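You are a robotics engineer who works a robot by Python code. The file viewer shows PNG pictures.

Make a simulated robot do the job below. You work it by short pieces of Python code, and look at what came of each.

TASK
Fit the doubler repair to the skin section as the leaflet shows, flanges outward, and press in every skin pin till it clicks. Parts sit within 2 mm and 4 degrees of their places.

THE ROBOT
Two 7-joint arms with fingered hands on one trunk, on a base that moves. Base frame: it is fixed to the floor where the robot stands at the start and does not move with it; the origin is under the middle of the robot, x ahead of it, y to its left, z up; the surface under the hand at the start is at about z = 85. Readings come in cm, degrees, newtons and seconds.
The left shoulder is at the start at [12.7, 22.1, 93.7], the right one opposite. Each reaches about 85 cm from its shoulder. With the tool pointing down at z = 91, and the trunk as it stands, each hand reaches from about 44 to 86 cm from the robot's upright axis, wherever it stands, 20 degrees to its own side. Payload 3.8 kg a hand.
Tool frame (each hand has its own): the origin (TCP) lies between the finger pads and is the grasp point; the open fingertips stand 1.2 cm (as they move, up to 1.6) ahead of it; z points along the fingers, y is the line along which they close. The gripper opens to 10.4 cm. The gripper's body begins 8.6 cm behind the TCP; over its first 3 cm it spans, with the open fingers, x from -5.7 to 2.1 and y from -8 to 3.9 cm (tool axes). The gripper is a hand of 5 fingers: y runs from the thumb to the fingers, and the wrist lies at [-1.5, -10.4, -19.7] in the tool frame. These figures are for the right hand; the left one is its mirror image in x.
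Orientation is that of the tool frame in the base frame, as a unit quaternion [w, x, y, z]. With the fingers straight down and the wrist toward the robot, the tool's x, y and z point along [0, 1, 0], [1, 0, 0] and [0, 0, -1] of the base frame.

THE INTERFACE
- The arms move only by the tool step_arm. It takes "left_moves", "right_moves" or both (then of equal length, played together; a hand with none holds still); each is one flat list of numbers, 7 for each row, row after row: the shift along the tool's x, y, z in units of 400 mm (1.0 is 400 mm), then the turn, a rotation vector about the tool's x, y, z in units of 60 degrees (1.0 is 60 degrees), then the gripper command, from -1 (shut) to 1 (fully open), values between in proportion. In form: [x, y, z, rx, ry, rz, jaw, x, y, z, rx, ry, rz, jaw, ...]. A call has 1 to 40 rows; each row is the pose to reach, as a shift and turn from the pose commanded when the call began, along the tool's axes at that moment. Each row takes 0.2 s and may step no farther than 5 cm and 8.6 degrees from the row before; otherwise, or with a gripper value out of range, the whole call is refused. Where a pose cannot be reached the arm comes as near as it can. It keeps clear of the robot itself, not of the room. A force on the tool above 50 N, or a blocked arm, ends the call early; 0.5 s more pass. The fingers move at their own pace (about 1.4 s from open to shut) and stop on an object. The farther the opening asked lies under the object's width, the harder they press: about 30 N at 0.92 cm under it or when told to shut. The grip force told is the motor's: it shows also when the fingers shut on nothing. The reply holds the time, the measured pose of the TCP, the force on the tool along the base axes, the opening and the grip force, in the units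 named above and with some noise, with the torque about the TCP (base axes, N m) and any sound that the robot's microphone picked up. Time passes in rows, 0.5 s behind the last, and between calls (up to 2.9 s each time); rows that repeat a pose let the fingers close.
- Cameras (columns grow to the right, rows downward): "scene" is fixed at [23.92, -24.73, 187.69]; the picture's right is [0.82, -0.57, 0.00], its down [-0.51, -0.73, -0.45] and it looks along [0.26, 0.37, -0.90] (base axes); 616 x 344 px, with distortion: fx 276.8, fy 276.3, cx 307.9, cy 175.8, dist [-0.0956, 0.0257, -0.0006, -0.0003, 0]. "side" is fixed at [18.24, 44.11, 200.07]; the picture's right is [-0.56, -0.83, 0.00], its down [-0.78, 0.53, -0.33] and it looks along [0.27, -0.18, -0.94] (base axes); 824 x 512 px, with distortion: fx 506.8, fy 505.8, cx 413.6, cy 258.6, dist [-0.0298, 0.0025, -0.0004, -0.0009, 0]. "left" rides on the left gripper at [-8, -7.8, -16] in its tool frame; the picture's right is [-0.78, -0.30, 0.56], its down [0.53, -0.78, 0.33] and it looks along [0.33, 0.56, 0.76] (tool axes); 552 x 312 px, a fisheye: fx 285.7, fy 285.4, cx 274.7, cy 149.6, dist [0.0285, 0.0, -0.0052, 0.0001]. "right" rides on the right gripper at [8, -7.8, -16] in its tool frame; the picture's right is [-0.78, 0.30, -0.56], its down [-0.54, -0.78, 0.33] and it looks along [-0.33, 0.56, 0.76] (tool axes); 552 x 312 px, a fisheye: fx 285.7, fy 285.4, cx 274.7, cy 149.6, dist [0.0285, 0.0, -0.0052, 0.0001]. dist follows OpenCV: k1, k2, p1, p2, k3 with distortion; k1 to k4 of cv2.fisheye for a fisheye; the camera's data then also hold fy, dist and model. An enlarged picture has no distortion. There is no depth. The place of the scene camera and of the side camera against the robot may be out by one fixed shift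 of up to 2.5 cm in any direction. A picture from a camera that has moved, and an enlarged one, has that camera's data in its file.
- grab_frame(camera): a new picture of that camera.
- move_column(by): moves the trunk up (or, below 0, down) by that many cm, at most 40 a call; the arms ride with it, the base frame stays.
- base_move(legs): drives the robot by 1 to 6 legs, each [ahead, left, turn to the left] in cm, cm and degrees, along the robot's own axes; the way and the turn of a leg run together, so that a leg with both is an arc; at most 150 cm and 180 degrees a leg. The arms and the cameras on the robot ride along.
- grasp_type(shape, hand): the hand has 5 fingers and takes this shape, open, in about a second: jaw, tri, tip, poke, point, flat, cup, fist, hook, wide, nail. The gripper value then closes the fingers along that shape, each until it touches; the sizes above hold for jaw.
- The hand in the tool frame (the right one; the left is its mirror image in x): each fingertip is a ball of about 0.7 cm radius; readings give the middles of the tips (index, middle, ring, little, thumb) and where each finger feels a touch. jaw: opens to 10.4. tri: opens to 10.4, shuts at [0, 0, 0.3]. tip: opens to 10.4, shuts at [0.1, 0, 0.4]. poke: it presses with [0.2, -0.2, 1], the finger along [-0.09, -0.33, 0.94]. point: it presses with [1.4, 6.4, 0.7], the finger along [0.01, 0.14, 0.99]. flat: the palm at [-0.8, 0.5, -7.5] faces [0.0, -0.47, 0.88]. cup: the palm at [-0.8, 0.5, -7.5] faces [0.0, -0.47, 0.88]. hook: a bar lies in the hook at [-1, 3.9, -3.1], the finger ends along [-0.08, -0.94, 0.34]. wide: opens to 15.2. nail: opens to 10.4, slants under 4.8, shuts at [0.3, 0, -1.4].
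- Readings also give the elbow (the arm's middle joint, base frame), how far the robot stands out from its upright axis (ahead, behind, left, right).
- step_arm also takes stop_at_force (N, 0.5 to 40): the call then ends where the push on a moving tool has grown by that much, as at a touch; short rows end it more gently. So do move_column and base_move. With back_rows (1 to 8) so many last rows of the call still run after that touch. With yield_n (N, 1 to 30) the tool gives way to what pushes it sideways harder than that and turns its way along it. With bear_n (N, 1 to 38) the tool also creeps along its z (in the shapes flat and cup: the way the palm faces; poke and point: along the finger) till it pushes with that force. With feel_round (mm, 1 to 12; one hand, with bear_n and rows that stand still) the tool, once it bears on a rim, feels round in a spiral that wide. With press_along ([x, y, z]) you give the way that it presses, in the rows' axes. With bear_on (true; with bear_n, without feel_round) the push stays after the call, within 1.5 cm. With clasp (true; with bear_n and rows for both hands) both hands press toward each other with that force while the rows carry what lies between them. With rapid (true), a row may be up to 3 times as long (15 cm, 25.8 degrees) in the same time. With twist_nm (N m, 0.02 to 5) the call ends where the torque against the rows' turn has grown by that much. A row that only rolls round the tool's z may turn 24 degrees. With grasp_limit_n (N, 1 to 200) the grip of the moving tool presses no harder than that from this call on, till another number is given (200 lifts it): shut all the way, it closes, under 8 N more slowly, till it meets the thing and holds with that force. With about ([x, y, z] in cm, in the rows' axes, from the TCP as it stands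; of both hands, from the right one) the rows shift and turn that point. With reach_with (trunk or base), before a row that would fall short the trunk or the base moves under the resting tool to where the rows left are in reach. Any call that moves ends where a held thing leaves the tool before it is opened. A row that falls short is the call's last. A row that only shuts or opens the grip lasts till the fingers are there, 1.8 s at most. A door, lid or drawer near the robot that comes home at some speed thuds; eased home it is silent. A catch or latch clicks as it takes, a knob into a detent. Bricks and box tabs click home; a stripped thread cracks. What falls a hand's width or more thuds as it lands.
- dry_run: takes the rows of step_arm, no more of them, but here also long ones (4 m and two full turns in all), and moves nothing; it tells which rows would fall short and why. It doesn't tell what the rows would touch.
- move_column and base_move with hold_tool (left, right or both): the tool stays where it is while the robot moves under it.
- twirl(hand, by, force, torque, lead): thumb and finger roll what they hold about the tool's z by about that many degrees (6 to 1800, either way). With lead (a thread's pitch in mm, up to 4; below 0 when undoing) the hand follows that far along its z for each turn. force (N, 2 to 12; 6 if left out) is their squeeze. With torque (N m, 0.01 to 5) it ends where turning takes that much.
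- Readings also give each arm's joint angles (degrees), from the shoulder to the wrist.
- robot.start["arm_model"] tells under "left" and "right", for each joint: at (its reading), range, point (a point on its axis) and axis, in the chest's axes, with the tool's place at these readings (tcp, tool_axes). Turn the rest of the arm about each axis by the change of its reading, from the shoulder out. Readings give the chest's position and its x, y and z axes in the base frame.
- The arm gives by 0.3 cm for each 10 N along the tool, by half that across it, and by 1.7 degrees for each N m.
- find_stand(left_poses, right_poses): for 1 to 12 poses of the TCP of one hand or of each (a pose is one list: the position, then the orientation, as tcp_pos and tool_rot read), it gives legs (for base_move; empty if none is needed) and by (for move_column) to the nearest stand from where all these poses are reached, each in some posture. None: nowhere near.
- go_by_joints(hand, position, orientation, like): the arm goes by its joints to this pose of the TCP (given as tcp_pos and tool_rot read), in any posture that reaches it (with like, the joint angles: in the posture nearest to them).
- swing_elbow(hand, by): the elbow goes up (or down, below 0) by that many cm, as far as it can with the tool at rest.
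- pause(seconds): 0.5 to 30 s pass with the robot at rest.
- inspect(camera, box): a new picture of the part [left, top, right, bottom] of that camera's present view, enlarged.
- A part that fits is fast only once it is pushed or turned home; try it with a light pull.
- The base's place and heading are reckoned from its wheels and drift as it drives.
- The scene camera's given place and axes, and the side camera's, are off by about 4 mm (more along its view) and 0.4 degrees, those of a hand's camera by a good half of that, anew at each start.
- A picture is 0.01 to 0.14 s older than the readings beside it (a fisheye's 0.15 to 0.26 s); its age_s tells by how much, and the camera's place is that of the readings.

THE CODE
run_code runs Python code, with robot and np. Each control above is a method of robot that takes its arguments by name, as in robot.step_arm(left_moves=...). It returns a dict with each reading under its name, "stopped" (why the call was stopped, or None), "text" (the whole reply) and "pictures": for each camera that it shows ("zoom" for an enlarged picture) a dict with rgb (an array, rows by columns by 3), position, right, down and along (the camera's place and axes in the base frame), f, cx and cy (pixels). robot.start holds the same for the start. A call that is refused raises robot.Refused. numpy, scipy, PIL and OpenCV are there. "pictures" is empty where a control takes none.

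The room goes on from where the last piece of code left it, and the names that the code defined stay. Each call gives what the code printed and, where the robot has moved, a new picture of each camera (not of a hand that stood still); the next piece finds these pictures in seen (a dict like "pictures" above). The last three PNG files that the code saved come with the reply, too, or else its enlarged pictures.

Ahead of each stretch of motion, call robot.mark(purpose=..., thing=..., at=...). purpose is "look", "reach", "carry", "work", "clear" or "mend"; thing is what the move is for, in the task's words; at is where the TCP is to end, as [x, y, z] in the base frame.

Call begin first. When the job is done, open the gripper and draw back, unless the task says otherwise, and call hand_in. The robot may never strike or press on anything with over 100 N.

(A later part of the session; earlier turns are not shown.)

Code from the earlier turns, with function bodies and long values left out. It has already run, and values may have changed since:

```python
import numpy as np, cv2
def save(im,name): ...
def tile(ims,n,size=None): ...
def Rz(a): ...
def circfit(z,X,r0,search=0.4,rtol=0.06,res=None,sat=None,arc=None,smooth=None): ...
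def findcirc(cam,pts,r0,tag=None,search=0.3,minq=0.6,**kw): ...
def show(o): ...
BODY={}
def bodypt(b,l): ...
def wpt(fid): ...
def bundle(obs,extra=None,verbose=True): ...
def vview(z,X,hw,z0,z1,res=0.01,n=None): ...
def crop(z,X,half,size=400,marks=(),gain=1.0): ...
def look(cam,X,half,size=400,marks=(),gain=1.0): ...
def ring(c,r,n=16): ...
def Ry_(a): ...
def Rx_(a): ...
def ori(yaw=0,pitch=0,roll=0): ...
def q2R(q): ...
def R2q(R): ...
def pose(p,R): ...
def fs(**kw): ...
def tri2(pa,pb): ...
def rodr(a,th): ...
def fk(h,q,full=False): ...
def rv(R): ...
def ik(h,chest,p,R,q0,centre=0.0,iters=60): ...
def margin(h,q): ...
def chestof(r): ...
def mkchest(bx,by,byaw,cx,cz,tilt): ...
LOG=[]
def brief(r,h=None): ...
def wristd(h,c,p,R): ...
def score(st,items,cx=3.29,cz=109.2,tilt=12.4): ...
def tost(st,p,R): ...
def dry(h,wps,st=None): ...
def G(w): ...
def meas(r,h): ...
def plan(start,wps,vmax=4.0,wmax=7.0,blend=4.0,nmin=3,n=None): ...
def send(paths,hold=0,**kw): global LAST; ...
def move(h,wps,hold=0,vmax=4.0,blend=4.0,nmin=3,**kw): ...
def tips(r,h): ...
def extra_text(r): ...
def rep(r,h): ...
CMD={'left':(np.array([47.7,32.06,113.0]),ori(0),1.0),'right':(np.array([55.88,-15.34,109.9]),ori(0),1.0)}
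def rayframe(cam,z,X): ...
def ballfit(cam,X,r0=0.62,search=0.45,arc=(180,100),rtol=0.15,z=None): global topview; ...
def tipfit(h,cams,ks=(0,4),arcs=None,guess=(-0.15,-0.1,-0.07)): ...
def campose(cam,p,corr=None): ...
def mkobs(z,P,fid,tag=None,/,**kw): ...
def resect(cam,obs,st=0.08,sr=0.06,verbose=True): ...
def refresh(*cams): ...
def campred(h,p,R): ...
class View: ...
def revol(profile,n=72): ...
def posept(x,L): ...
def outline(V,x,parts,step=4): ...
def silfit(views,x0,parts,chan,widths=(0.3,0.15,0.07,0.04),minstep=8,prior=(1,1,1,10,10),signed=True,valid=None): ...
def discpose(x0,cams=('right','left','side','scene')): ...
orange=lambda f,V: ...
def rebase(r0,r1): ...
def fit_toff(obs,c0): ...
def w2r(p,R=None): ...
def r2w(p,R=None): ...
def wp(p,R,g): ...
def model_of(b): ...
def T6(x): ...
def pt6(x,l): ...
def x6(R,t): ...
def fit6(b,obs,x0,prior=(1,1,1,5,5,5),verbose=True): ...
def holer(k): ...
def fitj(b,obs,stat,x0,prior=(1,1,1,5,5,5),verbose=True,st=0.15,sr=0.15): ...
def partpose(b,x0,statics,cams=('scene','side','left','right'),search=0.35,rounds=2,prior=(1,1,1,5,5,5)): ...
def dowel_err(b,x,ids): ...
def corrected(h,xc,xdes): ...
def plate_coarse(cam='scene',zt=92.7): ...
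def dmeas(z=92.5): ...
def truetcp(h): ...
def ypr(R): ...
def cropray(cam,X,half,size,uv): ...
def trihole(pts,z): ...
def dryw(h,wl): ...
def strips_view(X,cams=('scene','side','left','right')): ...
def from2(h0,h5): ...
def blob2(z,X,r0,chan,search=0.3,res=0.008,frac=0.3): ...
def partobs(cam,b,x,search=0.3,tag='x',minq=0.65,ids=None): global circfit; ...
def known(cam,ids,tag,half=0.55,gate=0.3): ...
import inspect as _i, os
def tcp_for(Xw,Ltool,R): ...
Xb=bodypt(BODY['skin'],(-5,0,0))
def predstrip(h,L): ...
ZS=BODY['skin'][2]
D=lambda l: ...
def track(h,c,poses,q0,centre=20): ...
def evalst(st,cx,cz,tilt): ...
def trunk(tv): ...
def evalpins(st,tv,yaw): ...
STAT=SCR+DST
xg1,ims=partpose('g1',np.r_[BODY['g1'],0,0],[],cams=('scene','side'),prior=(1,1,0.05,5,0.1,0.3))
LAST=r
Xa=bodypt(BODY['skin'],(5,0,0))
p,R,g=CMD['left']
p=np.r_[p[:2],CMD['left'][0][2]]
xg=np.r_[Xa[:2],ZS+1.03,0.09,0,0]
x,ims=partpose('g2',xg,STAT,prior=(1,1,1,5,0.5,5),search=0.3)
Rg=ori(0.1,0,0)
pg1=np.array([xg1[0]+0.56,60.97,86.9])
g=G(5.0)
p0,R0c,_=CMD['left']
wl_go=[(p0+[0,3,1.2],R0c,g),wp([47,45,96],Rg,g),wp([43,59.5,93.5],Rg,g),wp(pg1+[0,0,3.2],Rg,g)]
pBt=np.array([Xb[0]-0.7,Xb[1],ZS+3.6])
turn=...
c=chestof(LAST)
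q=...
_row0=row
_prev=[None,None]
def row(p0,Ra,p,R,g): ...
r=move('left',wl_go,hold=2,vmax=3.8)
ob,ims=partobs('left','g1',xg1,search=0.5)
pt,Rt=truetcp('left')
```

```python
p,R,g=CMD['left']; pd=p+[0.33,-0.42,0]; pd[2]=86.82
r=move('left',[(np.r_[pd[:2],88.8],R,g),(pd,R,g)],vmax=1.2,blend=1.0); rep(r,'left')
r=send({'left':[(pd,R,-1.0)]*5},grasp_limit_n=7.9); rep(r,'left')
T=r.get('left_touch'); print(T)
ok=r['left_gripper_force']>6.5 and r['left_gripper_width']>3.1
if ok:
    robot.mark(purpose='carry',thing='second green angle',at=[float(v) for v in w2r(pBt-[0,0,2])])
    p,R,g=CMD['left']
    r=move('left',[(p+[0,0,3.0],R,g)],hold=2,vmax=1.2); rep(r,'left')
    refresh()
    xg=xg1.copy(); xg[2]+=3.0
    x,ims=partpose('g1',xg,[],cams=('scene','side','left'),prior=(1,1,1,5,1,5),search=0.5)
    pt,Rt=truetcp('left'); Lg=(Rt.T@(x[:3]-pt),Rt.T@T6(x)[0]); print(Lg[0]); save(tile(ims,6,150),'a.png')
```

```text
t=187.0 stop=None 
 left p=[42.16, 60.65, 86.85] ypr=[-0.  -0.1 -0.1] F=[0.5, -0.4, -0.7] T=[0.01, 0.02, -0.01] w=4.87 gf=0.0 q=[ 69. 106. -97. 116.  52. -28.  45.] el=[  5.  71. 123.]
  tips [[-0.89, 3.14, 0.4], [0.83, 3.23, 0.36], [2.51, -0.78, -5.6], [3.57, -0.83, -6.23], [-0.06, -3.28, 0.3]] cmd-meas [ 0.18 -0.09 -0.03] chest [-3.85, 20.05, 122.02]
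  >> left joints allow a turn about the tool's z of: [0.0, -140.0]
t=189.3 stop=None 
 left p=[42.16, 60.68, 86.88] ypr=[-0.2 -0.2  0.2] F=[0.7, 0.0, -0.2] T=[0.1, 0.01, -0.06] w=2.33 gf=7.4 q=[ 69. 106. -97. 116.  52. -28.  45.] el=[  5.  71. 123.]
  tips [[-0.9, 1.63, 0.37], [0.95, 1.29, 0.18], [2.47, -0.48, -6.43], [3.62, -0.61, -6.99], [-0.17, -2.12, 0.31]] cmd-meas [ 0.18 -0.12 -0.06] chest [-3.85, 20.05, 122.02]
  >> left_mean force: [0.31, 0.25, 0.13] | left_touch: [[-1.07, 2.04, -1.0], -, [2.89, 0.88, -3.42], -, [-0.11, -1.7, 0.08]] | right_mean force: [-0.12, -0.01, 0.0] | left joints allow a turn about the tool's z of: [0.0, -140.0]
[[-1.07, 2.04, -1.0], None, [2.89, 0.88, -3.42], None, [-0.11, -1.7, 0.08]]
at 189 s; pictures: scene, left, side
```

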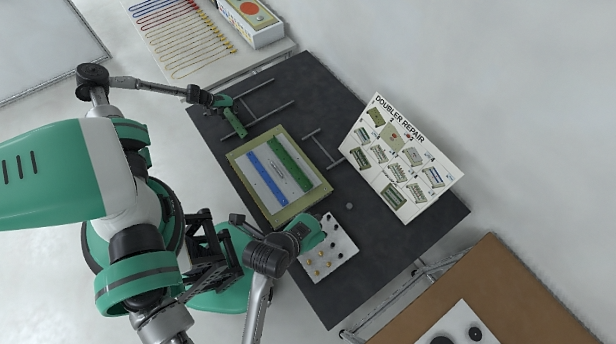

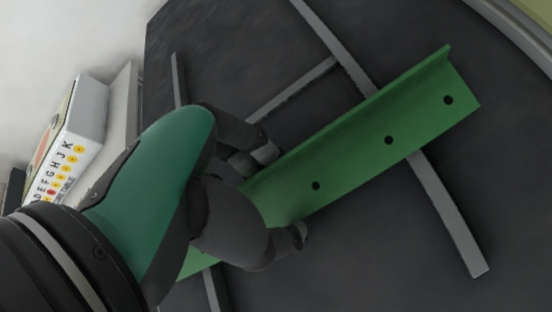

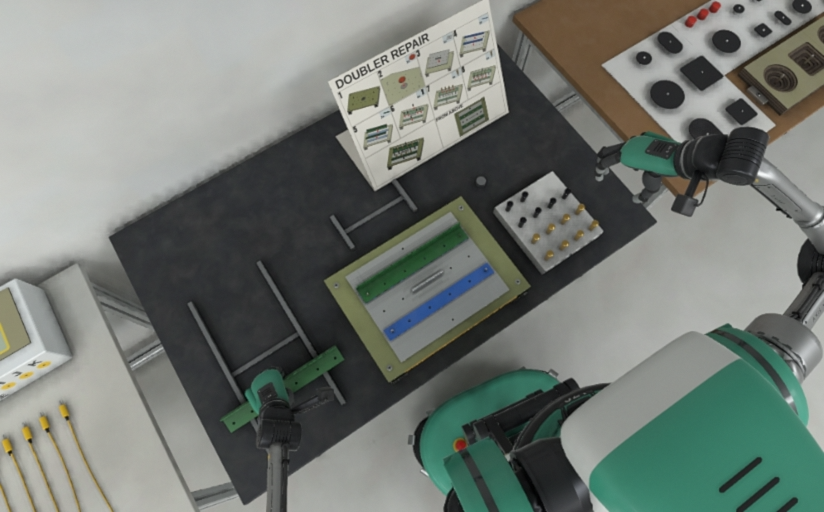

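```python
refresh()
X=np.array([42,61,87.2])
save(tile([look('left',X,7,700),look('scene',X,7,700)],2),'a.png')
strips_view(X,cams=('scene','side','left')); os.rename('a.png','b.png')
save(tile([look('left',X,7,700),look('scene',X,7,700)],2),'a.png')
save(tile([look(c,[42.5,47,87.2],4,500) for c in('left','scene','side')],3),'c.png')
```

```text
at 189 s; pictures: b.png, a.png, c.png
```

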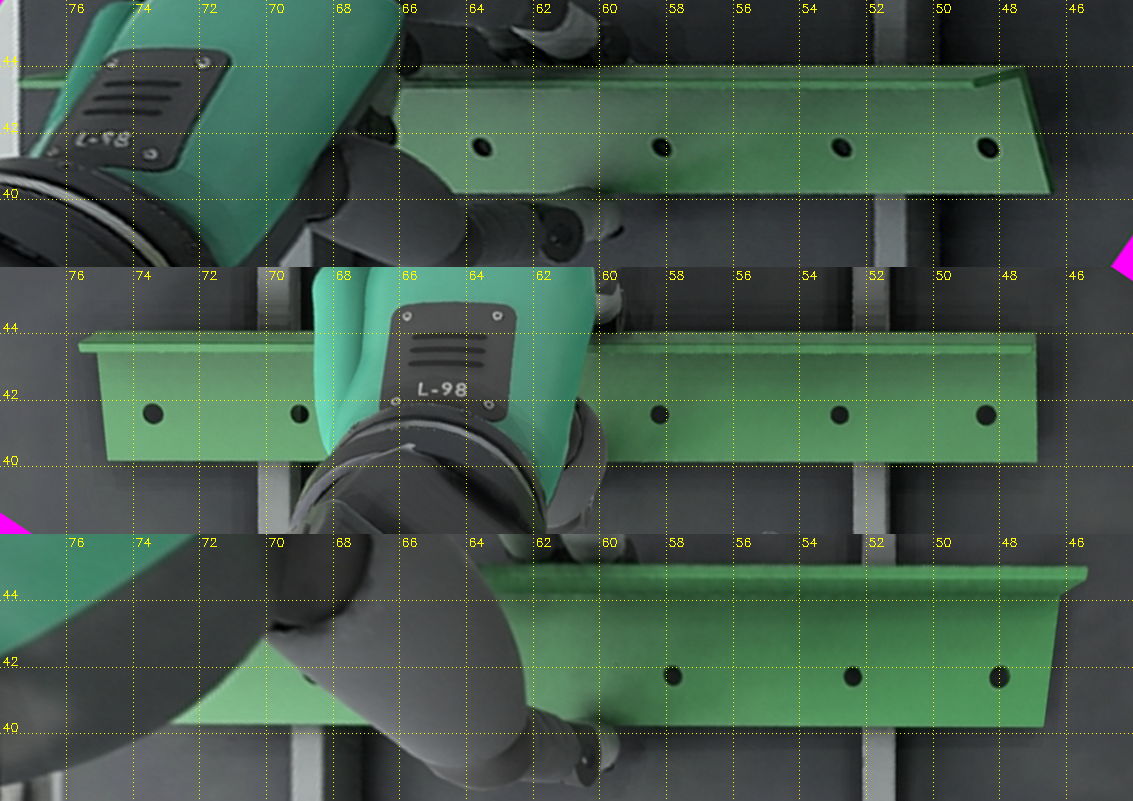

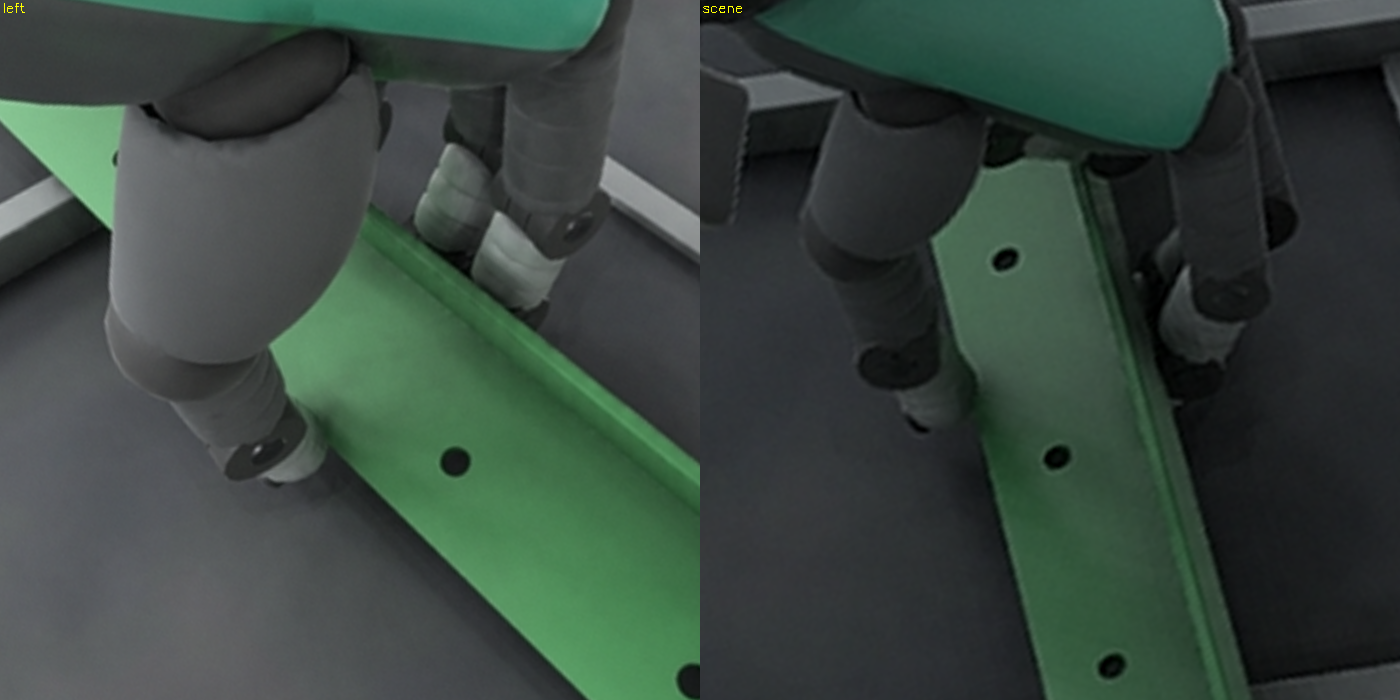

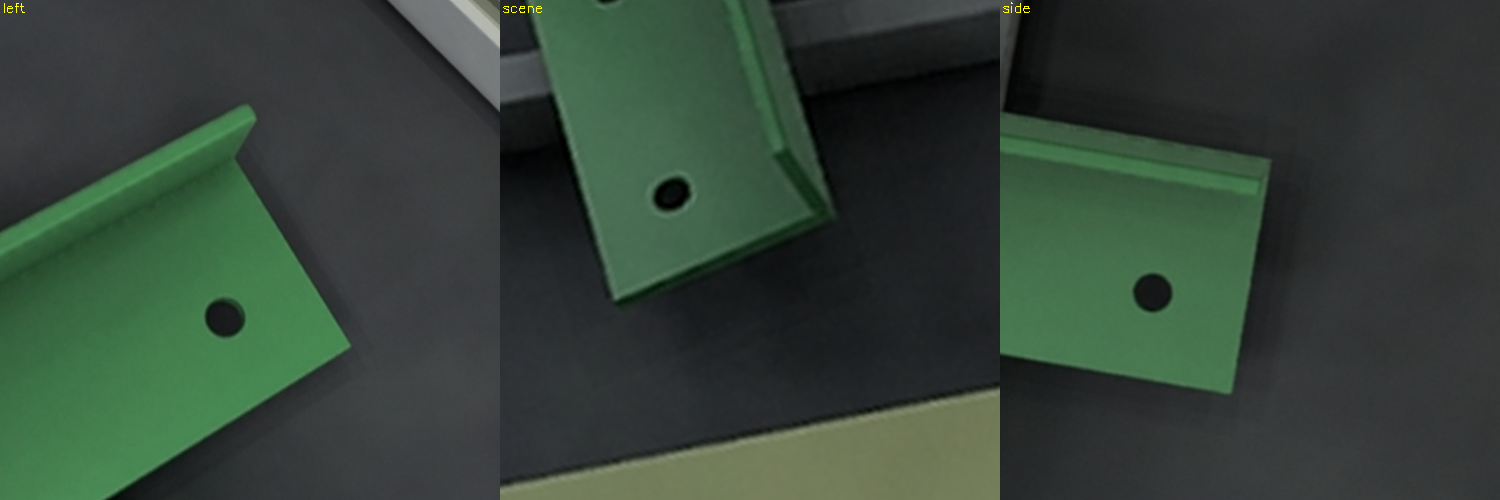

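```python
xg=xg1.copy(); xg[2]=87.15; xg[0]=41.55; xg[4]=-20
x,ims=partpose('g1',xg,[],cams=('scene','side','left'),prior=(1,1,1,5,0.1,5),search=0.5)
pt,Rt=truetcp('left'); print('true',pt,ypr(Rt),'cmd',r2w(CMD['left'][0]),'diff',pt-r2w(CMD['left'][0]))
for r_ in LOG[-16:]: print(r_['t'],r_['left_tcp_pos'],r_['left_gripper_width'],r_.get('left_touch'))
```

```text
pose g1 [ 41.584  60.913  87.128  -0.092 -20.      0.068] sd [0.007 0.008 0.027 0.034 0.1   0.113]
    scene g1_3:0.030 g1_4:0.017 g1_5:0.001 
    side g1_0:0.004 g1_1:0.010 g1_3:0.006 g1_4:0.003 g1_5:0.006 
    left g1_3:0.004 g1_4:0.002 g1_5:0.002 ('| view', array([-0.13,  0.37, -0.04]), array([0.07, 0.04, 0.12]))
true [42.123 61.061 86.782] [ 0.004 -0.118  0.202] cmd [42.49  60.551 86.82 ] diff [-0.367  0.509 -0.038]
158.4 [38.91, 22.24, 94.22] 3.62 None
160.5 [38.86, 22.42, 106.11] 3.61 None
162.4 [35.83, 15.76, 106.2] 3.61 None
163.3 [35.9, 15.43, 106.23] 9.6 None
167.4 [35.24, 60.63, 90.04] 5.23 None
168.8 [35.2, 60.77, 86.92] 4.76 None
170.7 [35.22, 60.78, 86.89] 3.4 [[-0.94, 1.86, 0.43], [0.92, 1.79, 0.36], None, None, [0.07, -2.09, 0.29]]
172.2 [35.11, 60.84, 91.43] 3.31 [[-0.89, 1.78, 0.37], [0.9, 1.85, 0.37], None, None, [-0.02, -2.09, 0.3]]
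176.1 [49.45, 22.24, 93.64] 3.29 [[-0.91, 1.78, 0.37], [0.94, 1.81, 0.4], None, None, [-0.1, -2.05, 0.27]]
177.2 [49.29, 22.33, 92.87] 3.29 [[-0.91, 1.76, 0.39], [0.94, 1.79, 0.39], None, None, [-0.04, -2.06, 0.29]]
178.7 [49.26, 22.26, 91.98] 3.32 [[-0.92, 1.9, 0.42], [0.9, 1.91, 0.42], None, None, [-0.18, -1.95, 0.26]]
180.2 [49.3, 22.22, 91.55] 3.29 [[-0.82, 1.91, 0.4], [0.97, 1.88, 0.54], None, None, [-0.09, -1.88, 0.3]]
181.9 [49.07, 22.38, 95.41] 4.76 None
185.4 [41.93, 61.08, 90.24] 4.87 None
187.0 [42.16, 60.65, 86.85] 4.87 None
189.3 [42.16, 60.68, 86.88] 2.33 [[-1.07, 2.04, -1.0], None, [2.89, 0.88, -3.42], None, [-0.11, -1.7, 0.08]]
at 189 s; pictures: 3048_zoom.png, 3049_zoom.png, 3050_zoom.png
```

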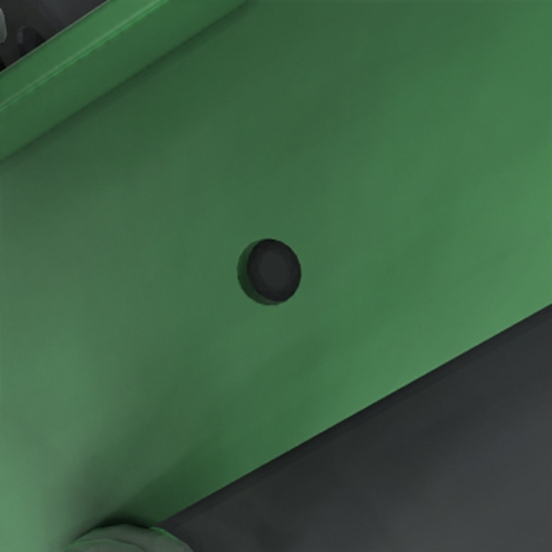

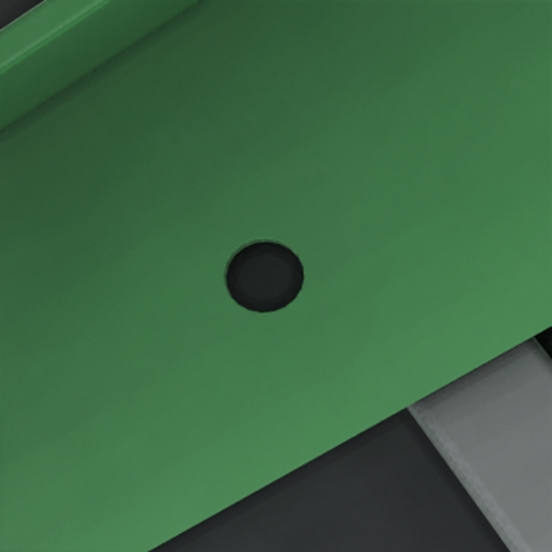

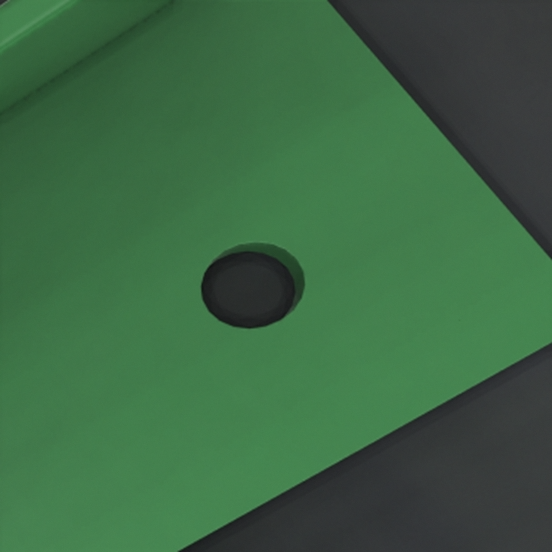

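```python
p,R,g=CMD['left']
robot.mark(purpose='mend',thing='second green angle',at=[float(v) for v in p+[0,0,0.3]])
R2=Ry_(-2.0)@R
rows=[(p,R,G(w)) for w in(2.7,3.1,3.5,3.9,4.3)]+[(p+[0.03,-0.05,0.2],R2,G(4.8)),(p+[0.05,-0.08,0.36],R2,G(4.8))]
r=send({'left':rows},hold=2); rep(r,'left')
refresh()
x,ims=partpose('g1',xg1,[],cams=('scene','side','left'),prior=(1,1,0.03,5,0.1,0.3),search=0.5)
pt,Rt=truetcp('left'); print('true',pt,ypr(Rt),'cmd',r2w(CMD['left'][0]),'diff',pt-r2w(CMD['left'][0]))
print('angle in tool',Rt.T@(x[:3]-pt))
save(tile([look('left',X,5,600),look('scene',X,5,600)],2),'a.png')
```

```text
t=192.1 stop=None 
 left p=[42.26, 60.58, 87.06] ypr=[-0.2  2.  -0.1] F=[-0.2, -0.1, 0.4] T=[-0.01, -0.04, -0.02] w=4.75 gf=0.1 q=[ 70. 106. -98. 117.  48. -27.  49.] el=[  4.  70. 124.]
  tips [[-0.88, 3.1, 0.37], [0.91, 3.1, 0.38], [2.48, -0.77, -5.52], [3.75, -0.81, -6.12], [-0.02, -3.26, 0.29]] cmd-meas [ 0.13 -0.1   0.12] chest [-3.84, 20.05, 122.02]
  >> left_mean force: [-0.05, 0.08, -0.15] | right_mean force: [0.06, -0.25, -0.62] | left joints allow a turn about the tool's z of: [0.0, -140.0]
pose g1 [41.342 60.951 86.645  0.574 -0.     0.07 ] sd [0.005 0.007 0.015 0.033 0.1   0.08 ]
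    scene g1_2:0.030 g1_3:0.002 g1_4:0.009 g1_5:0.010 
    side g1_0:0.003 g1_1:0.003 g1_3:0.011 g1_4:0.009 g1_5:0.008 
    left g1_3:0.006 g1_4:0.007 g1_5:0.001 ('| view', array([-0.1 ,  0.39,  0.08]), array([0.1 , 0.02, 0.11]))
true [42.343 61.009 87.197] [0.069 2.142 0.053] cmd [42.54  60.472 87.18 ] diff [-0.198  0.537  0.017]
angle in tool [-0.058 -1.021  0.514]
at 192 s; pictures: scene, left, side, a.png
```

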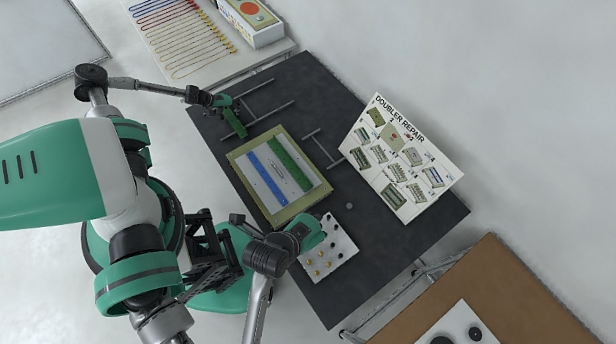

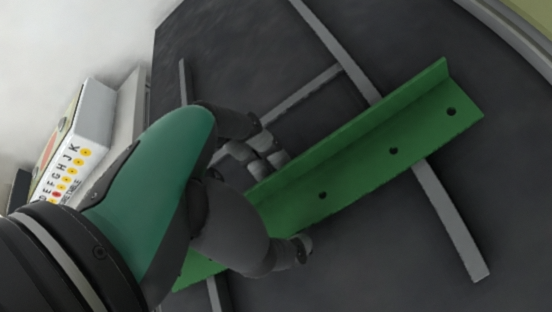

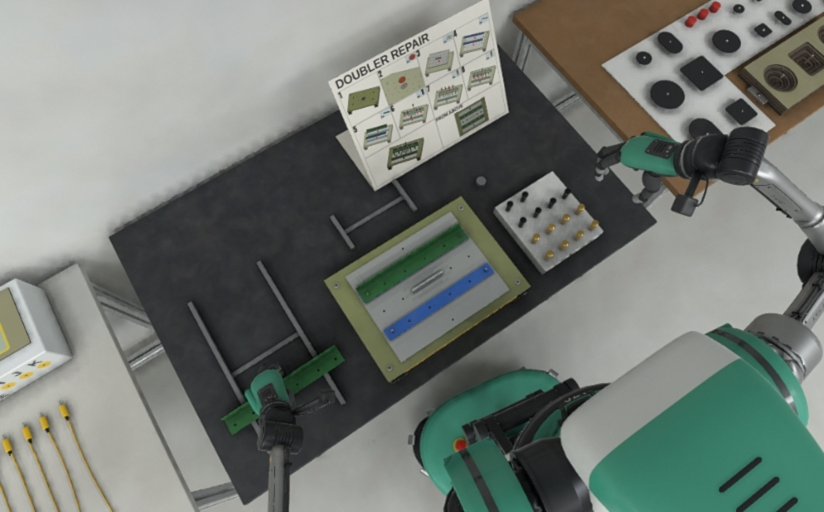

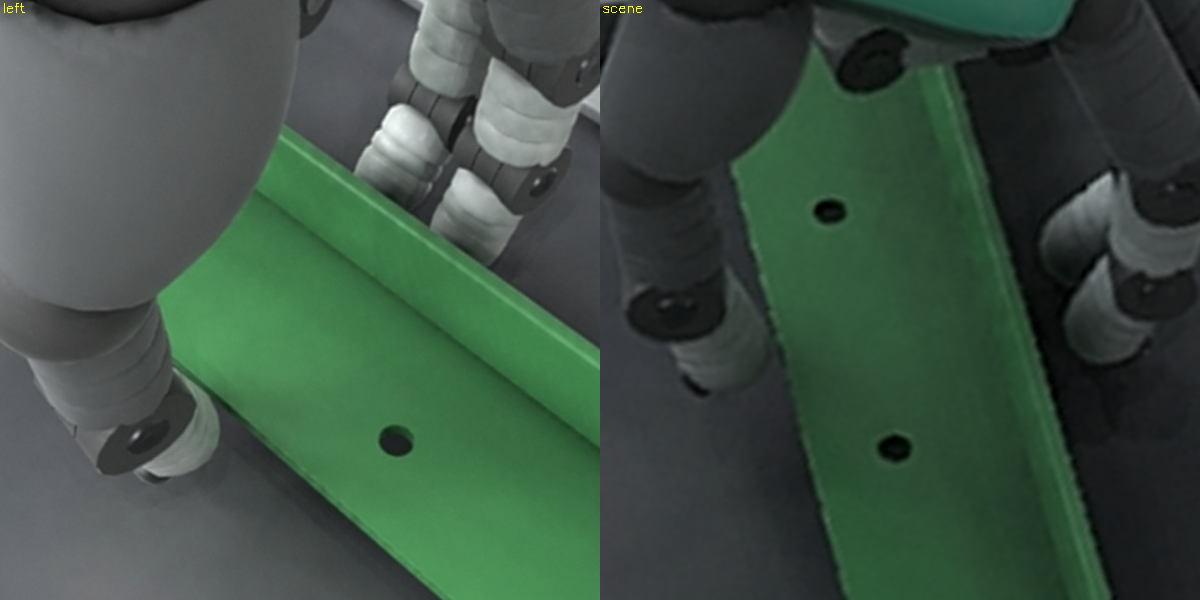

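```python
p,R,g=CMD['left']; pd=p+[-0.25,-0.02,-0.04]
robot.mark(purpose='reach',thing='second green angle',at=[float(v) for v in pd])
r=send({'left':[(pd,R,G(4.5))]+[(pd,R,-1.0)]*5},grasp_limit_n=7.9); rep(r,'left')
ok=r['left_gripper_force']>6.5 and r['left_gripper_width']>3.1
if ok:
    robot.mark(purpose='carry',thing='second green angle',at=[float(v) for v in w2r(pBt-[0,0,2])])
    p,R,g=CMD['left']
    r=move('left',[(p+[0,0,3.0],R,g)],hold=2,vmax=1.2); rep(r,'left')
    refresh()
    xg=x.copy(); xg[2]+=3.0
    x,ims=partpose('g1',xg,[],cams=('scene','side','left'),prior=(1,1,1,5,1,5),search=0.5)
    pt,Rt=truetcp('left'); Lg=(Rt.T@(x[:3]-pt),Rt.T@T6(x)[0]); print(Lg[0]); save(tile(ims,6,150),'a.png')
```

```text
t=194.2 stop=None 
 left p=[42.08, 60.54, 87.13] ypr=[-0.2  2.  -0.1] F=[0.8, -0.2, 0.3] T=[0.03, 0.04, -0.05] w=3.18 gf=7.8 q=[ 70. 107. -98. 118.  48. -27.  49.] el=[  4.  71. 124.]
  tips [[-0.84, 2.11, 0.36], [0.95, 2.1, 0.45], [2.49, -0.67, -6.21], [3.49, -0.73, -6.7], [0.04, -2.84, 0.26]] cmd-meas [ 0.06 -0.08  0.01] chest [-3.85, 20.06, 122.02]
  >> left_mean force: [-0.06, 0.12, 0.15] | left_touch: [[-0.91, 1.61, 0.42], [0.96, 1.55, 0.39], -, -, [-0.02, -2.14, 0.47]] | right_mean force: [-0.02, 0.1, 0.0] | left joints allow a turn about the tool's z of: [0.0, -140.0]
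t=195.5 stop=None 
 left p=[42.11, 60.42, 90.11] ypr=[-0.2  2.1 -0.2] F=[-0.9, 0.3, -1.9] T=[0.01, 0.0, 0.02] w=2.53 gf=8.0 q=[ 69. 110. -93. 120.  55. -29.  43.] el=[  3.  70. 124.]
  tips [[-0.94, 1.56, 0.4], [0.79, 1.71, 0.25], [2.5, -0.38, -6.57], [3.73, -0.55, -7.08], [-0.03, -2.34, 0.19]] cmd-meas [0.03 0.04 0.03] chest [-3.84, 20.07, 122.02]
  >> left_mean force: [-0.12, 0.28, -1.27] | left_touch: [[-0.77, 1.09, 0.42], [0.95, 1.2, 0.41], -, -, [0.59, -2.56, 1.07]] | right_mean force: [0.34, 0.0, -0.09] | left joints allow a turn about the tool's z of: [0.0, -140.0]
pose g1 [40.713 60.975 89.239 -1.884 -0.002 -0.551] sd [0.006 0.007 0.018 0.034 1.    0.082]
    scene g1_2:0.018 g1_3:0.034 g1_4:0.029 g1_5:0.009 
    side g1_0:0.007 g1_1:0.010 g1_3:0.004 g1_4:0.005 g1_5:0.005 
[ 0.446 -1.655  0.91 ]
at 196 s; pictures: scene, left, side, a.png
```

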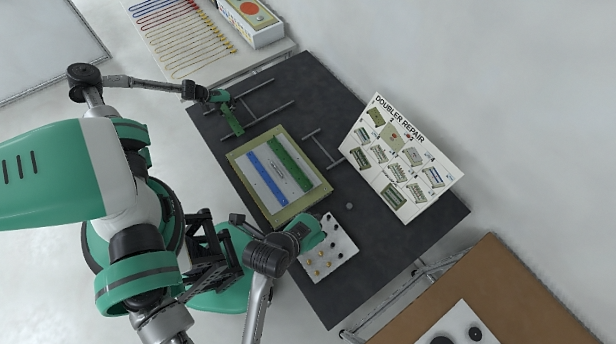

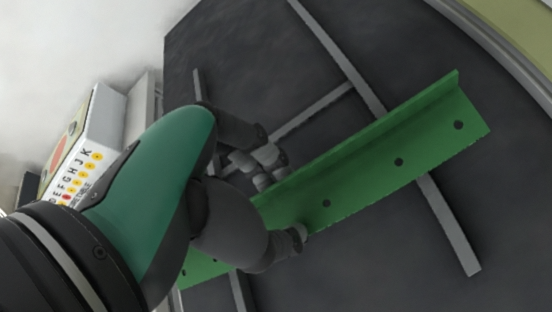

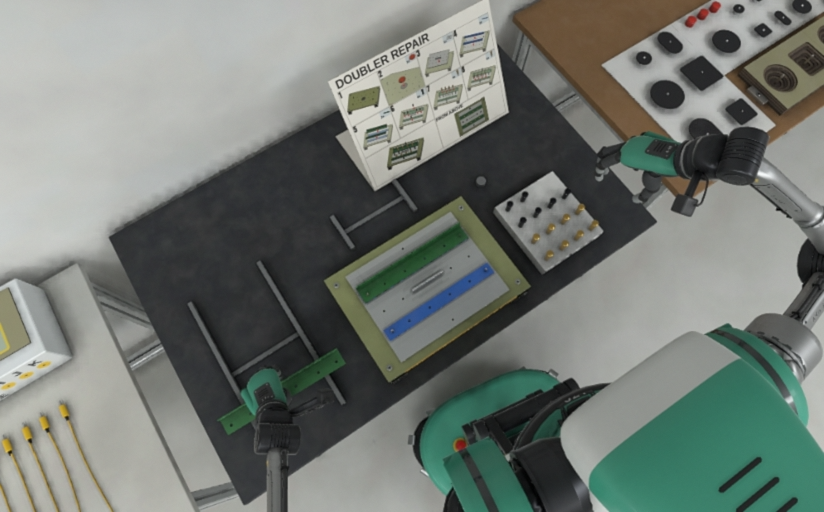

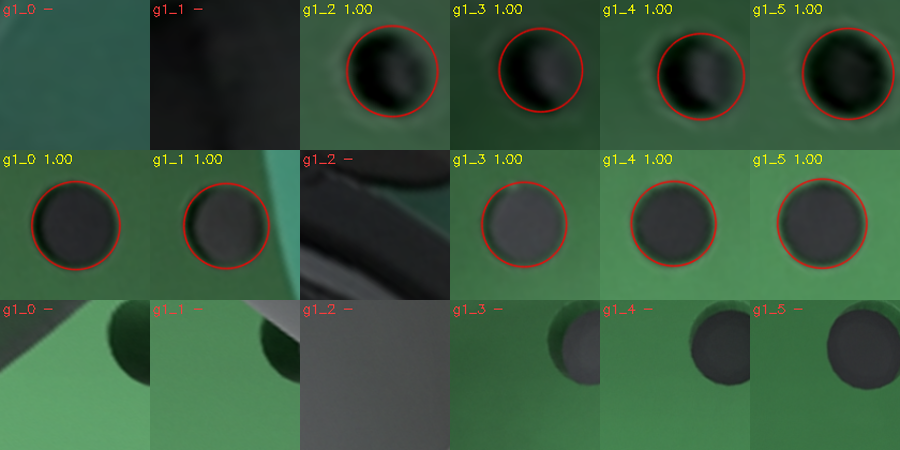

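```python
p,R,g=CMD['left']
robot.mark(purpose='mend',thing='second green angle',at=[float(v) for v in p-[0,0,2.4]])
r=send({'left':[(p+[0,0,-dz],R,g) for dz in(0.4,0.9,1.4,1.8,2.1,2.35,2.55,2.7)]},stop_at_force=2.0); rep(r,'left')
p=np.r_[p[:2],CMD['left'][0][2]]
r=send({'left':[(p,R,G(w)) for w in(2.9,3.3,3.8,4.4,5.0)]},hold=2); rep(r,'left')
refresh()
xg=x.copy(); xg[2]=86.7; xg[5]=0
x,ims=partpose('g1',xg,[],cams=('scene','side'),prior=(1,1,0.02,5,0.1,0.2),search=0.6)
ob,ims=partobs('left','g1',x,search=0.6); BODY['g1']=x[:4].copy(); resect('left',ob,st=0.25,sr=0.1)
pt,Rt=truetcp('left'); print('true',pt,ypr(Rt),'cmd',r2w(CMD['left'][0]),'diff',pt-r2w(CMD['left'][0]))
print('angle in tool',Rt.T@(x[:3]-pt))
save(tile([look('left',X,5,600),look('scene',X,5,600)],2),'a.png')
```

```text
t=197.6 stop=stopped in row 8 (left hand): the force on the tool changed by as much as was asked; the commanded pose now lies on the row's line, as far along as the tool got 
 left p=[41.86, 60.49, 87.86] ypr=[-0.2  2.1 -0.2] F=[-0.2, 0.1, -0.5] T=[0.01, -0.01, 0.01] w=2.49 gf=8.1 q=[ 69. 108. -96. 118.  49. -27.  48.] el=[  4.  70. 124.]
  tips [[-0.9, 1.66, 0.4], [0.79, 1.71, 0.25], [2.5, -0.38, -6.57], [3.73, -0.55, -7.08], [-0.04, -2.42, 0.32]] cmd-meas [0. 0. 0.] chest [-3.84, 20.07, 122.02]
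  >> left_touch: [[-0.92, 1.19, 0.47], [0.77, 1.23, 0.35], -, -, [0.37, -2.65, 1.14]] | left joints allow a turn about the tool's z of: [0.0, -140.0] | stopped in row 8 (left hand): the force on the tool changed by as much as was asked; the commanded pose now lies on the row's line, as far along as the tool got
t=200.4 stop=None 
 left p=[42.14, 60.57, 88.04] ypr=[-0.2  2.1 -0.2] F=[-0.6, 0.4, 0.3] T=[0.0, 0.01, -0.02] w=4.81 gf=0.1 q=[ 69. 107. -96. 118.  50. -27.  48.] el=[  4.  70. 124.]
  tips [[-0.89, 3.29, 0.37], [0.79, 3.23, 0.34], [2.46, -0.7, -5.4], [3.6, -0.85, -6.19], [-0.01, -3.14, 0.3]] cmd-meas [-0.   -0.11 -0.18] chest [-3.85, 20.05, 122.02]
  >> left_mean force: [-0.09, 0.04, 0.01] | right_mean force: [-0.16, 0.06, -0.12] | left joints allow a turn about the tool's z of: [0.0, -140.0]
pose g1 [40.794 60.908 86.679 -0.047 -0.002  0.02 ] sd [0.005 0.006 0.013 0.031 0.1   0.073]
    scene g1_2:0.011 g1_3:0.031 g1_4:0.016 g1_5:0.002 
    side g1_0:0.005 g1_1:0.004 g1_3:0.008 g1_4:0.003 g1_5:0.005 
resect left 4 dt(world) [-0.025  0.393  0.059] dr [ 0.073 -0.    -0.013] res med 0.003 max 0.005
true [42.229 60.966 87.994] [ 0.021  2.163 -0.143] cmd [42.29  60.451 87.86 ] diff [-0.062  0.515  0.134]
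angle in tool [-0.054 -1.484  1.259]
at 200 s; pictures: scene, left, side, a.png
```

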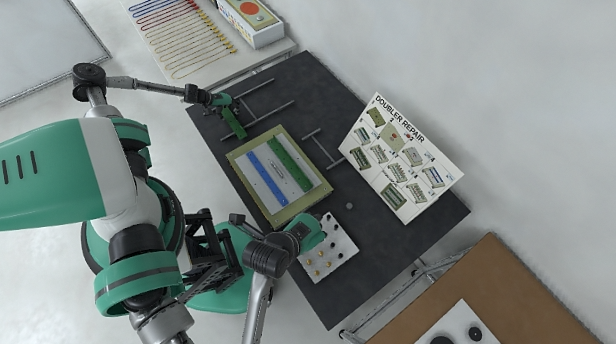

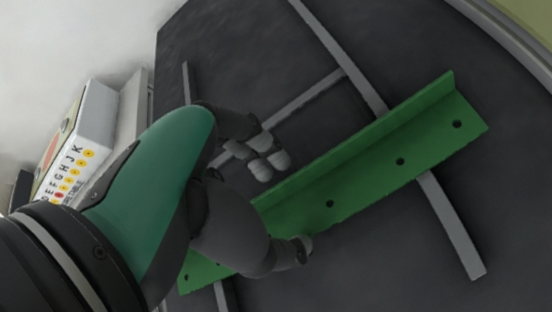

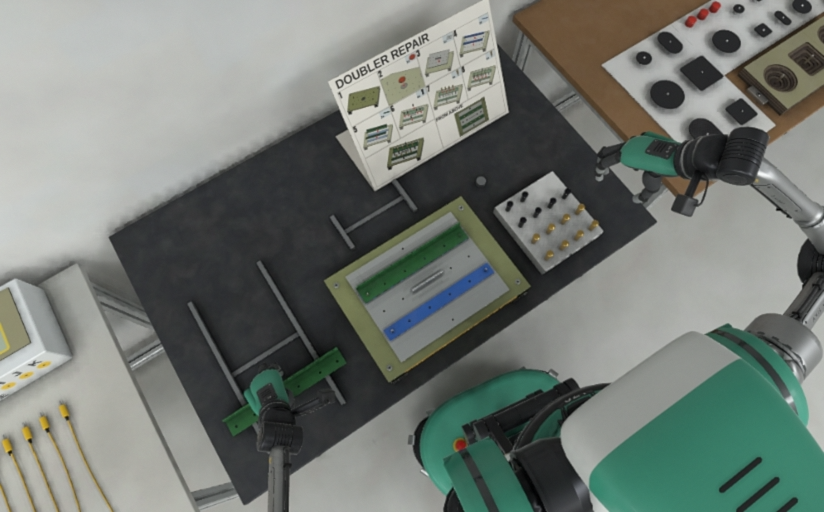

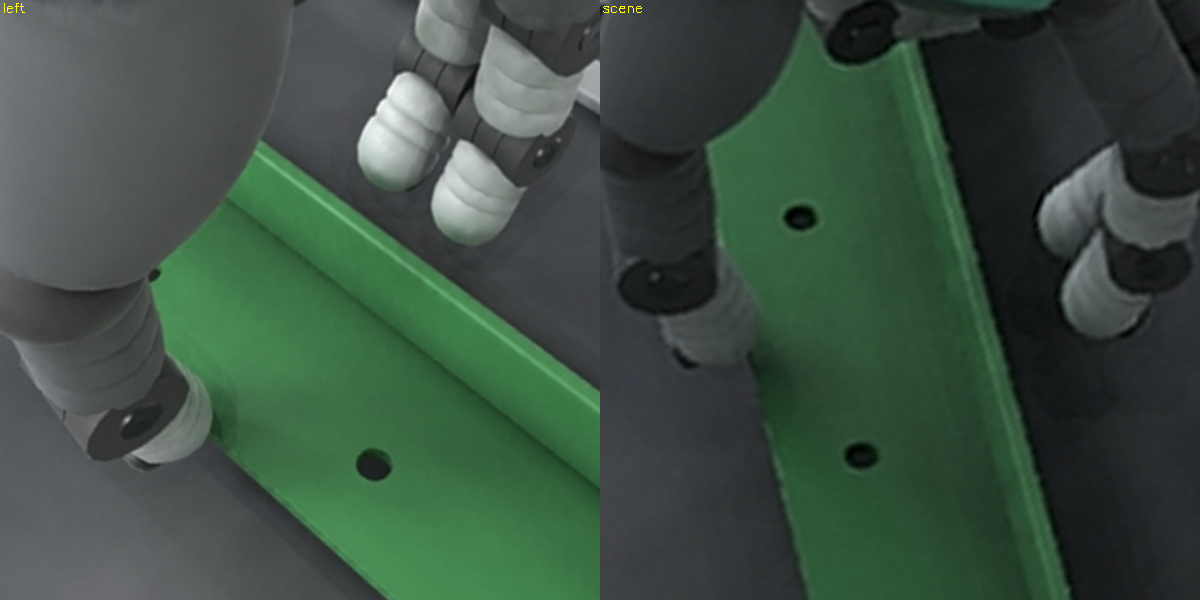

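```python
p,R,g=CMD['left']; R2=Ry_(-3.1)@R; pd=np.r_[p[:2]+[-0.84,-0.05],86.97]
robot.mark(purpose='reach',thing='second green angle',at=[float(v) for v in pd])
r=move('left',[(np.r_[pd[:2],87.75],R2,g),(pd,R2,g)],hold=2,vmax=1.0,blend=0.4,nmin=4); rep(r,'left')
refresh()
ob,ims=partobs('left','g1',x,search=0.6); resect('left',ob,st=0.25,sr=0.1)
pt,Rt=truetcp('left'); print('true',pt,ypr(Rt),'cmd',r2w(CMD['left'][0]),'diff',pt-r2w(CMD['left'][0]))
print('angle in tool',Rt.T@(x[:3]-pt), 'thumb',pt+Rt@[0,-2.48,0.33],'finger',pt+Rt@[0,2.35,0.38])
save(tile([look('left',[41.3,61,87],5,600),look('scene',[41.3,61,87],5,600)],2),'a.png')
```

```text
t=201.8 stop=None 
 left p=[41.48, 60.43, 87.03] ypr=[-0.2  4.9  0. ] F=[-0.3, -0.5, 0.4] T=[0.02, -0.03, 0.02] w=4.81 gf=0.1 q=[  72.  108. -102.  120.   37.  -24.   57.] el=[  3.  70. 124.]
  tips [[-0.89, 3.29, 0.37], [0.79, 3.23, 0.34], [2.46, -0.7, -5.4], [3.6, -0.85, -6.19], [-0.01, -3.14, 0.3]] cmd-meas [-0.18 -0.02 -0.06] chest [-3.87, 20.05, 122.02]
  >> left_mean force: [0.19, 0.07, 0.13] | right_mean force: [-0.37, -0.21, -0.06] | left joints allow a turn about the tool's z of: [10.0, -130.0]
resect left 3 dt(world) [-0.145  0.313  0.009] dr [0.014 0.006 0.014] res med 0.002 max 0.002
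true [41.553 60.843 86.983] [0.02 5.11 0.12] cmd [41.45  60.397 86.97 ] diff [0.102 0.446 0.013]
angle in tool [ 0.065 -0.783  0.235] thumb [39.112 60.843 86.433] finger [43.927 60.845 86.814]
at 202 s; pictures: scene, left, side, a.png
```

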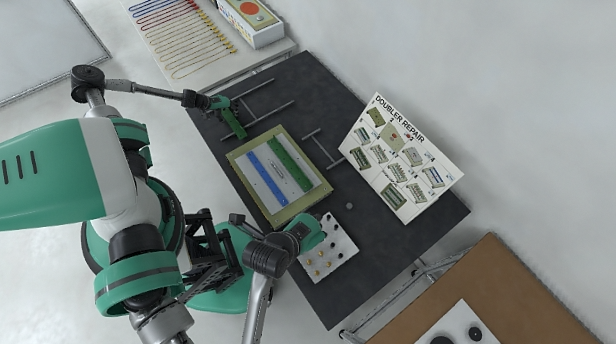

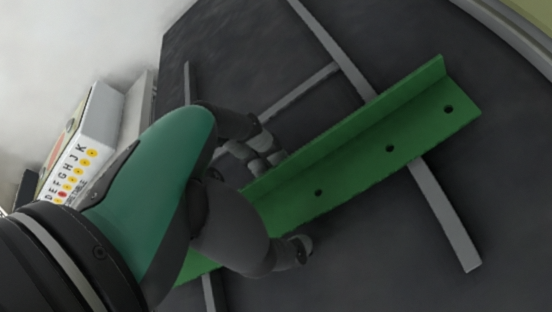

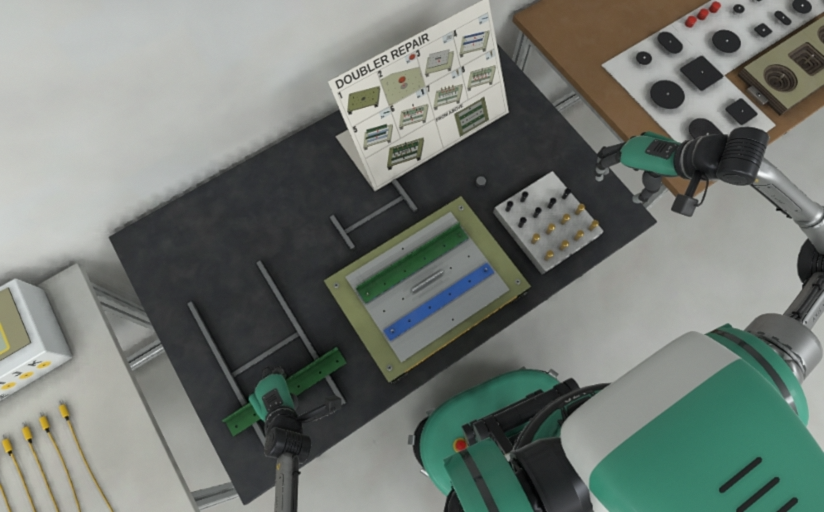

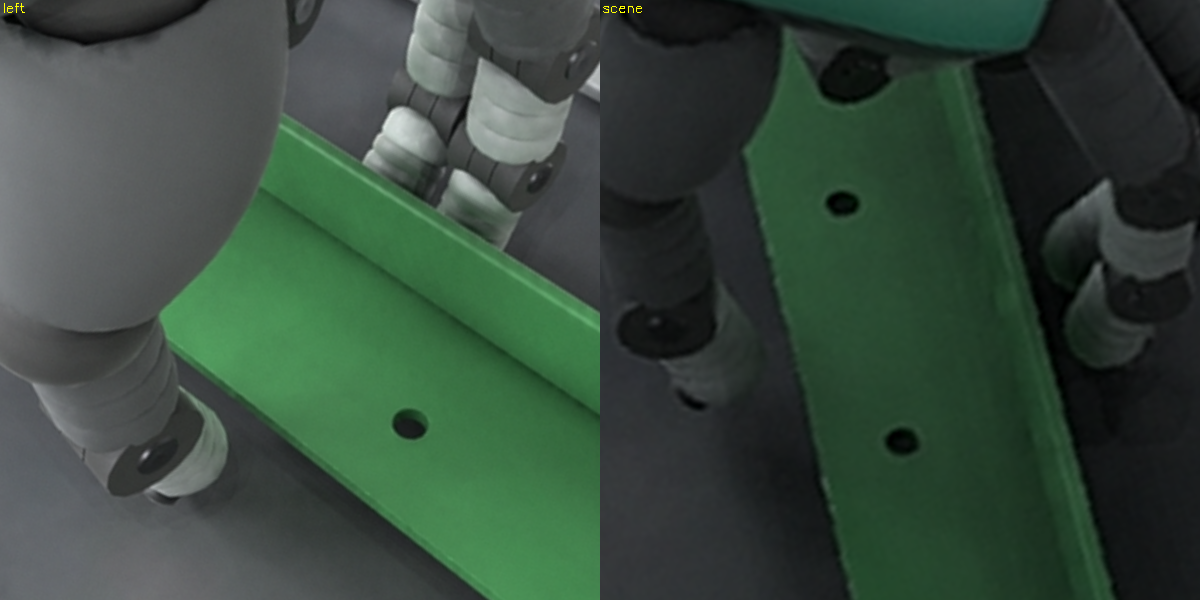

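```python
p,R,g=CMD['left']; pd=p+[-0.08,0.06,0.07]
r=send({'left':[(pd,R,G(4.5))]+[(pd,R,-1.0)]*6},grasp_limit_n=7.9); rep(r,'left')
```

```text
t=204.0 stop=None 
 left p=[41.42, 60.48, 86.98] ypr=[-0.2  4.9  0. ] F=[0.4, 0.0, -0.1] T=[0.01, 0.02, -0.04] w=3.27 gf=7.8 q=[  72.  109. -101.  120.   38.  -24.   57.] el=[  3.  71. 124.]
  tips [[-0.79, 2.45, 0.41], [0.93, 2.52, 0.45], [2.54, -0.58, -6.35], [3.61, -0.69, -6.92], [0.0, -2.37, 0.3]] cmd-meas [-0.2  -0.01  0.06] chest [-3.85, 20.05, 122.02]
  >> left_mean force: [-0.06, 0.13, -0.28] | left_touch: [[-0.8, 1.88, 0.43], [0.87, 1.91, 0.24], -, -, [0.03, -1.86, 0.38]] | right_mean force: [0.05, -0.09, 0.14] | left joints allow a turn about the tool's z of: [10.0, -140.0]
at 204 s; pictures: scene, left, side
```

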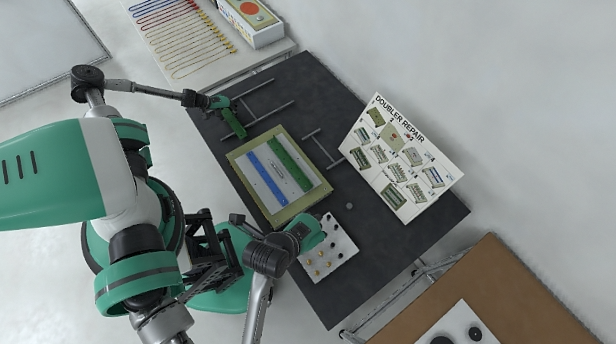

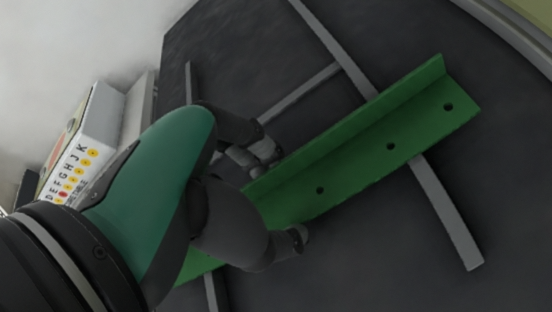

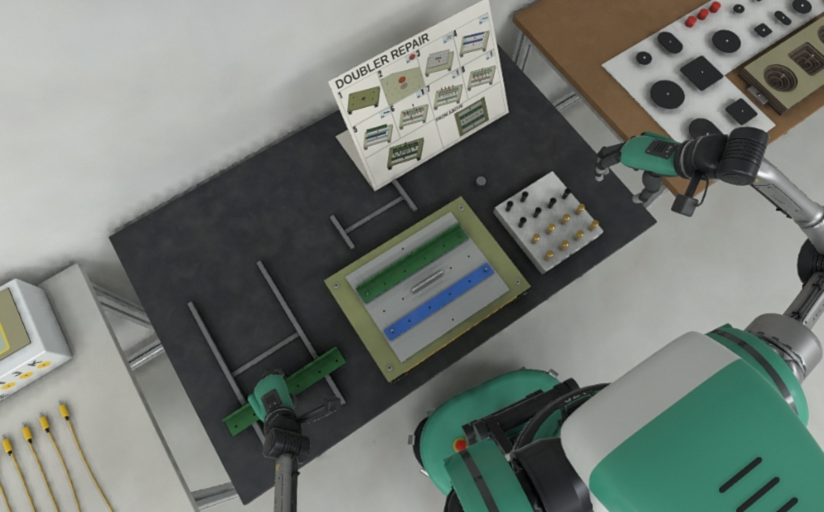

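```python
robot.mark(purpose='carry',thing='second green angle',at=[float(v) for v in w2r(pBt-[0,0,2])])
p,R,g=CMD['left']
r=move('left',[(p+[0,0,3.0],R,g)],hold=2,vmax=1.2); rep(r,'left')
refresh()
xg=x.copy(); xg[2]+=3.0
x,ims=partpose('g1',xg,[],cams=('scene','side','left'),prior=(1,1,1,5,1,5),search=0.6)
pt,Rt=truetcp('left'); Lg=(Rt.T@(x[:3]-pt),Rt.T@T6(x)[0]); print(Lg[0]); save(tile(ims,6,150),'a.png')
```

```text
t=205.3 stop=None 
 left p=[41.48, 60.44, 90.03] ypr=[-0.2  4.9  0. ] F=[0.0, 1.3, -1.2] T=[0.0, 0.01, -0.01] w=3.24 gf=8.7 q=[ 69. 112. -95. 122.  46. -26.  50.] el=[  2.  70. 125.]
  tips [[-0.79, 2.45, 0.41], [0.9, 2.38, 0.43], [2.53, -0.49, -6.57], [3.75, -0.67, -7.03], [0.21, -2.51, 0.27]] cmd-meas [-0.26  0.03  0.01] chest [-3.84, 20.07, 122.02]
  >> left_mean force: [0.26, -0.18, -0.62] | left_touch: [[-0.8, 1.89, 0.43], [0.87, 1.81, 0.38], -, -, [0.13, -1.91, 0.47]] | right_mean force: [0.16, -0.09, -0.11] | left joints allow a turn about the tool's z of: [10.0, -140.0]
pose g1 [40.896 60.895 89.548 -0.656 -0.001  0.246] sd [0.005 0.007 0.016 0.032 1.    0.082]
    scene g1_2:0.009 g1_3:0.006 g1_4:0.007 g1_5:0.009 
    side g1_0:0.008 g1_1:0.009 g1_3:0.003 g1_4:0.005 g1_5:0.007 
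    left g1_3:0.003 g1_4:0.002 ('| view', array([-0.04,  0.21,  0.11]), array([ 0.08, -0.  ,  0.02]))
[-0.003 -0.704  0.476]
at 205 s; pictures: scene, left, side, a.png
```

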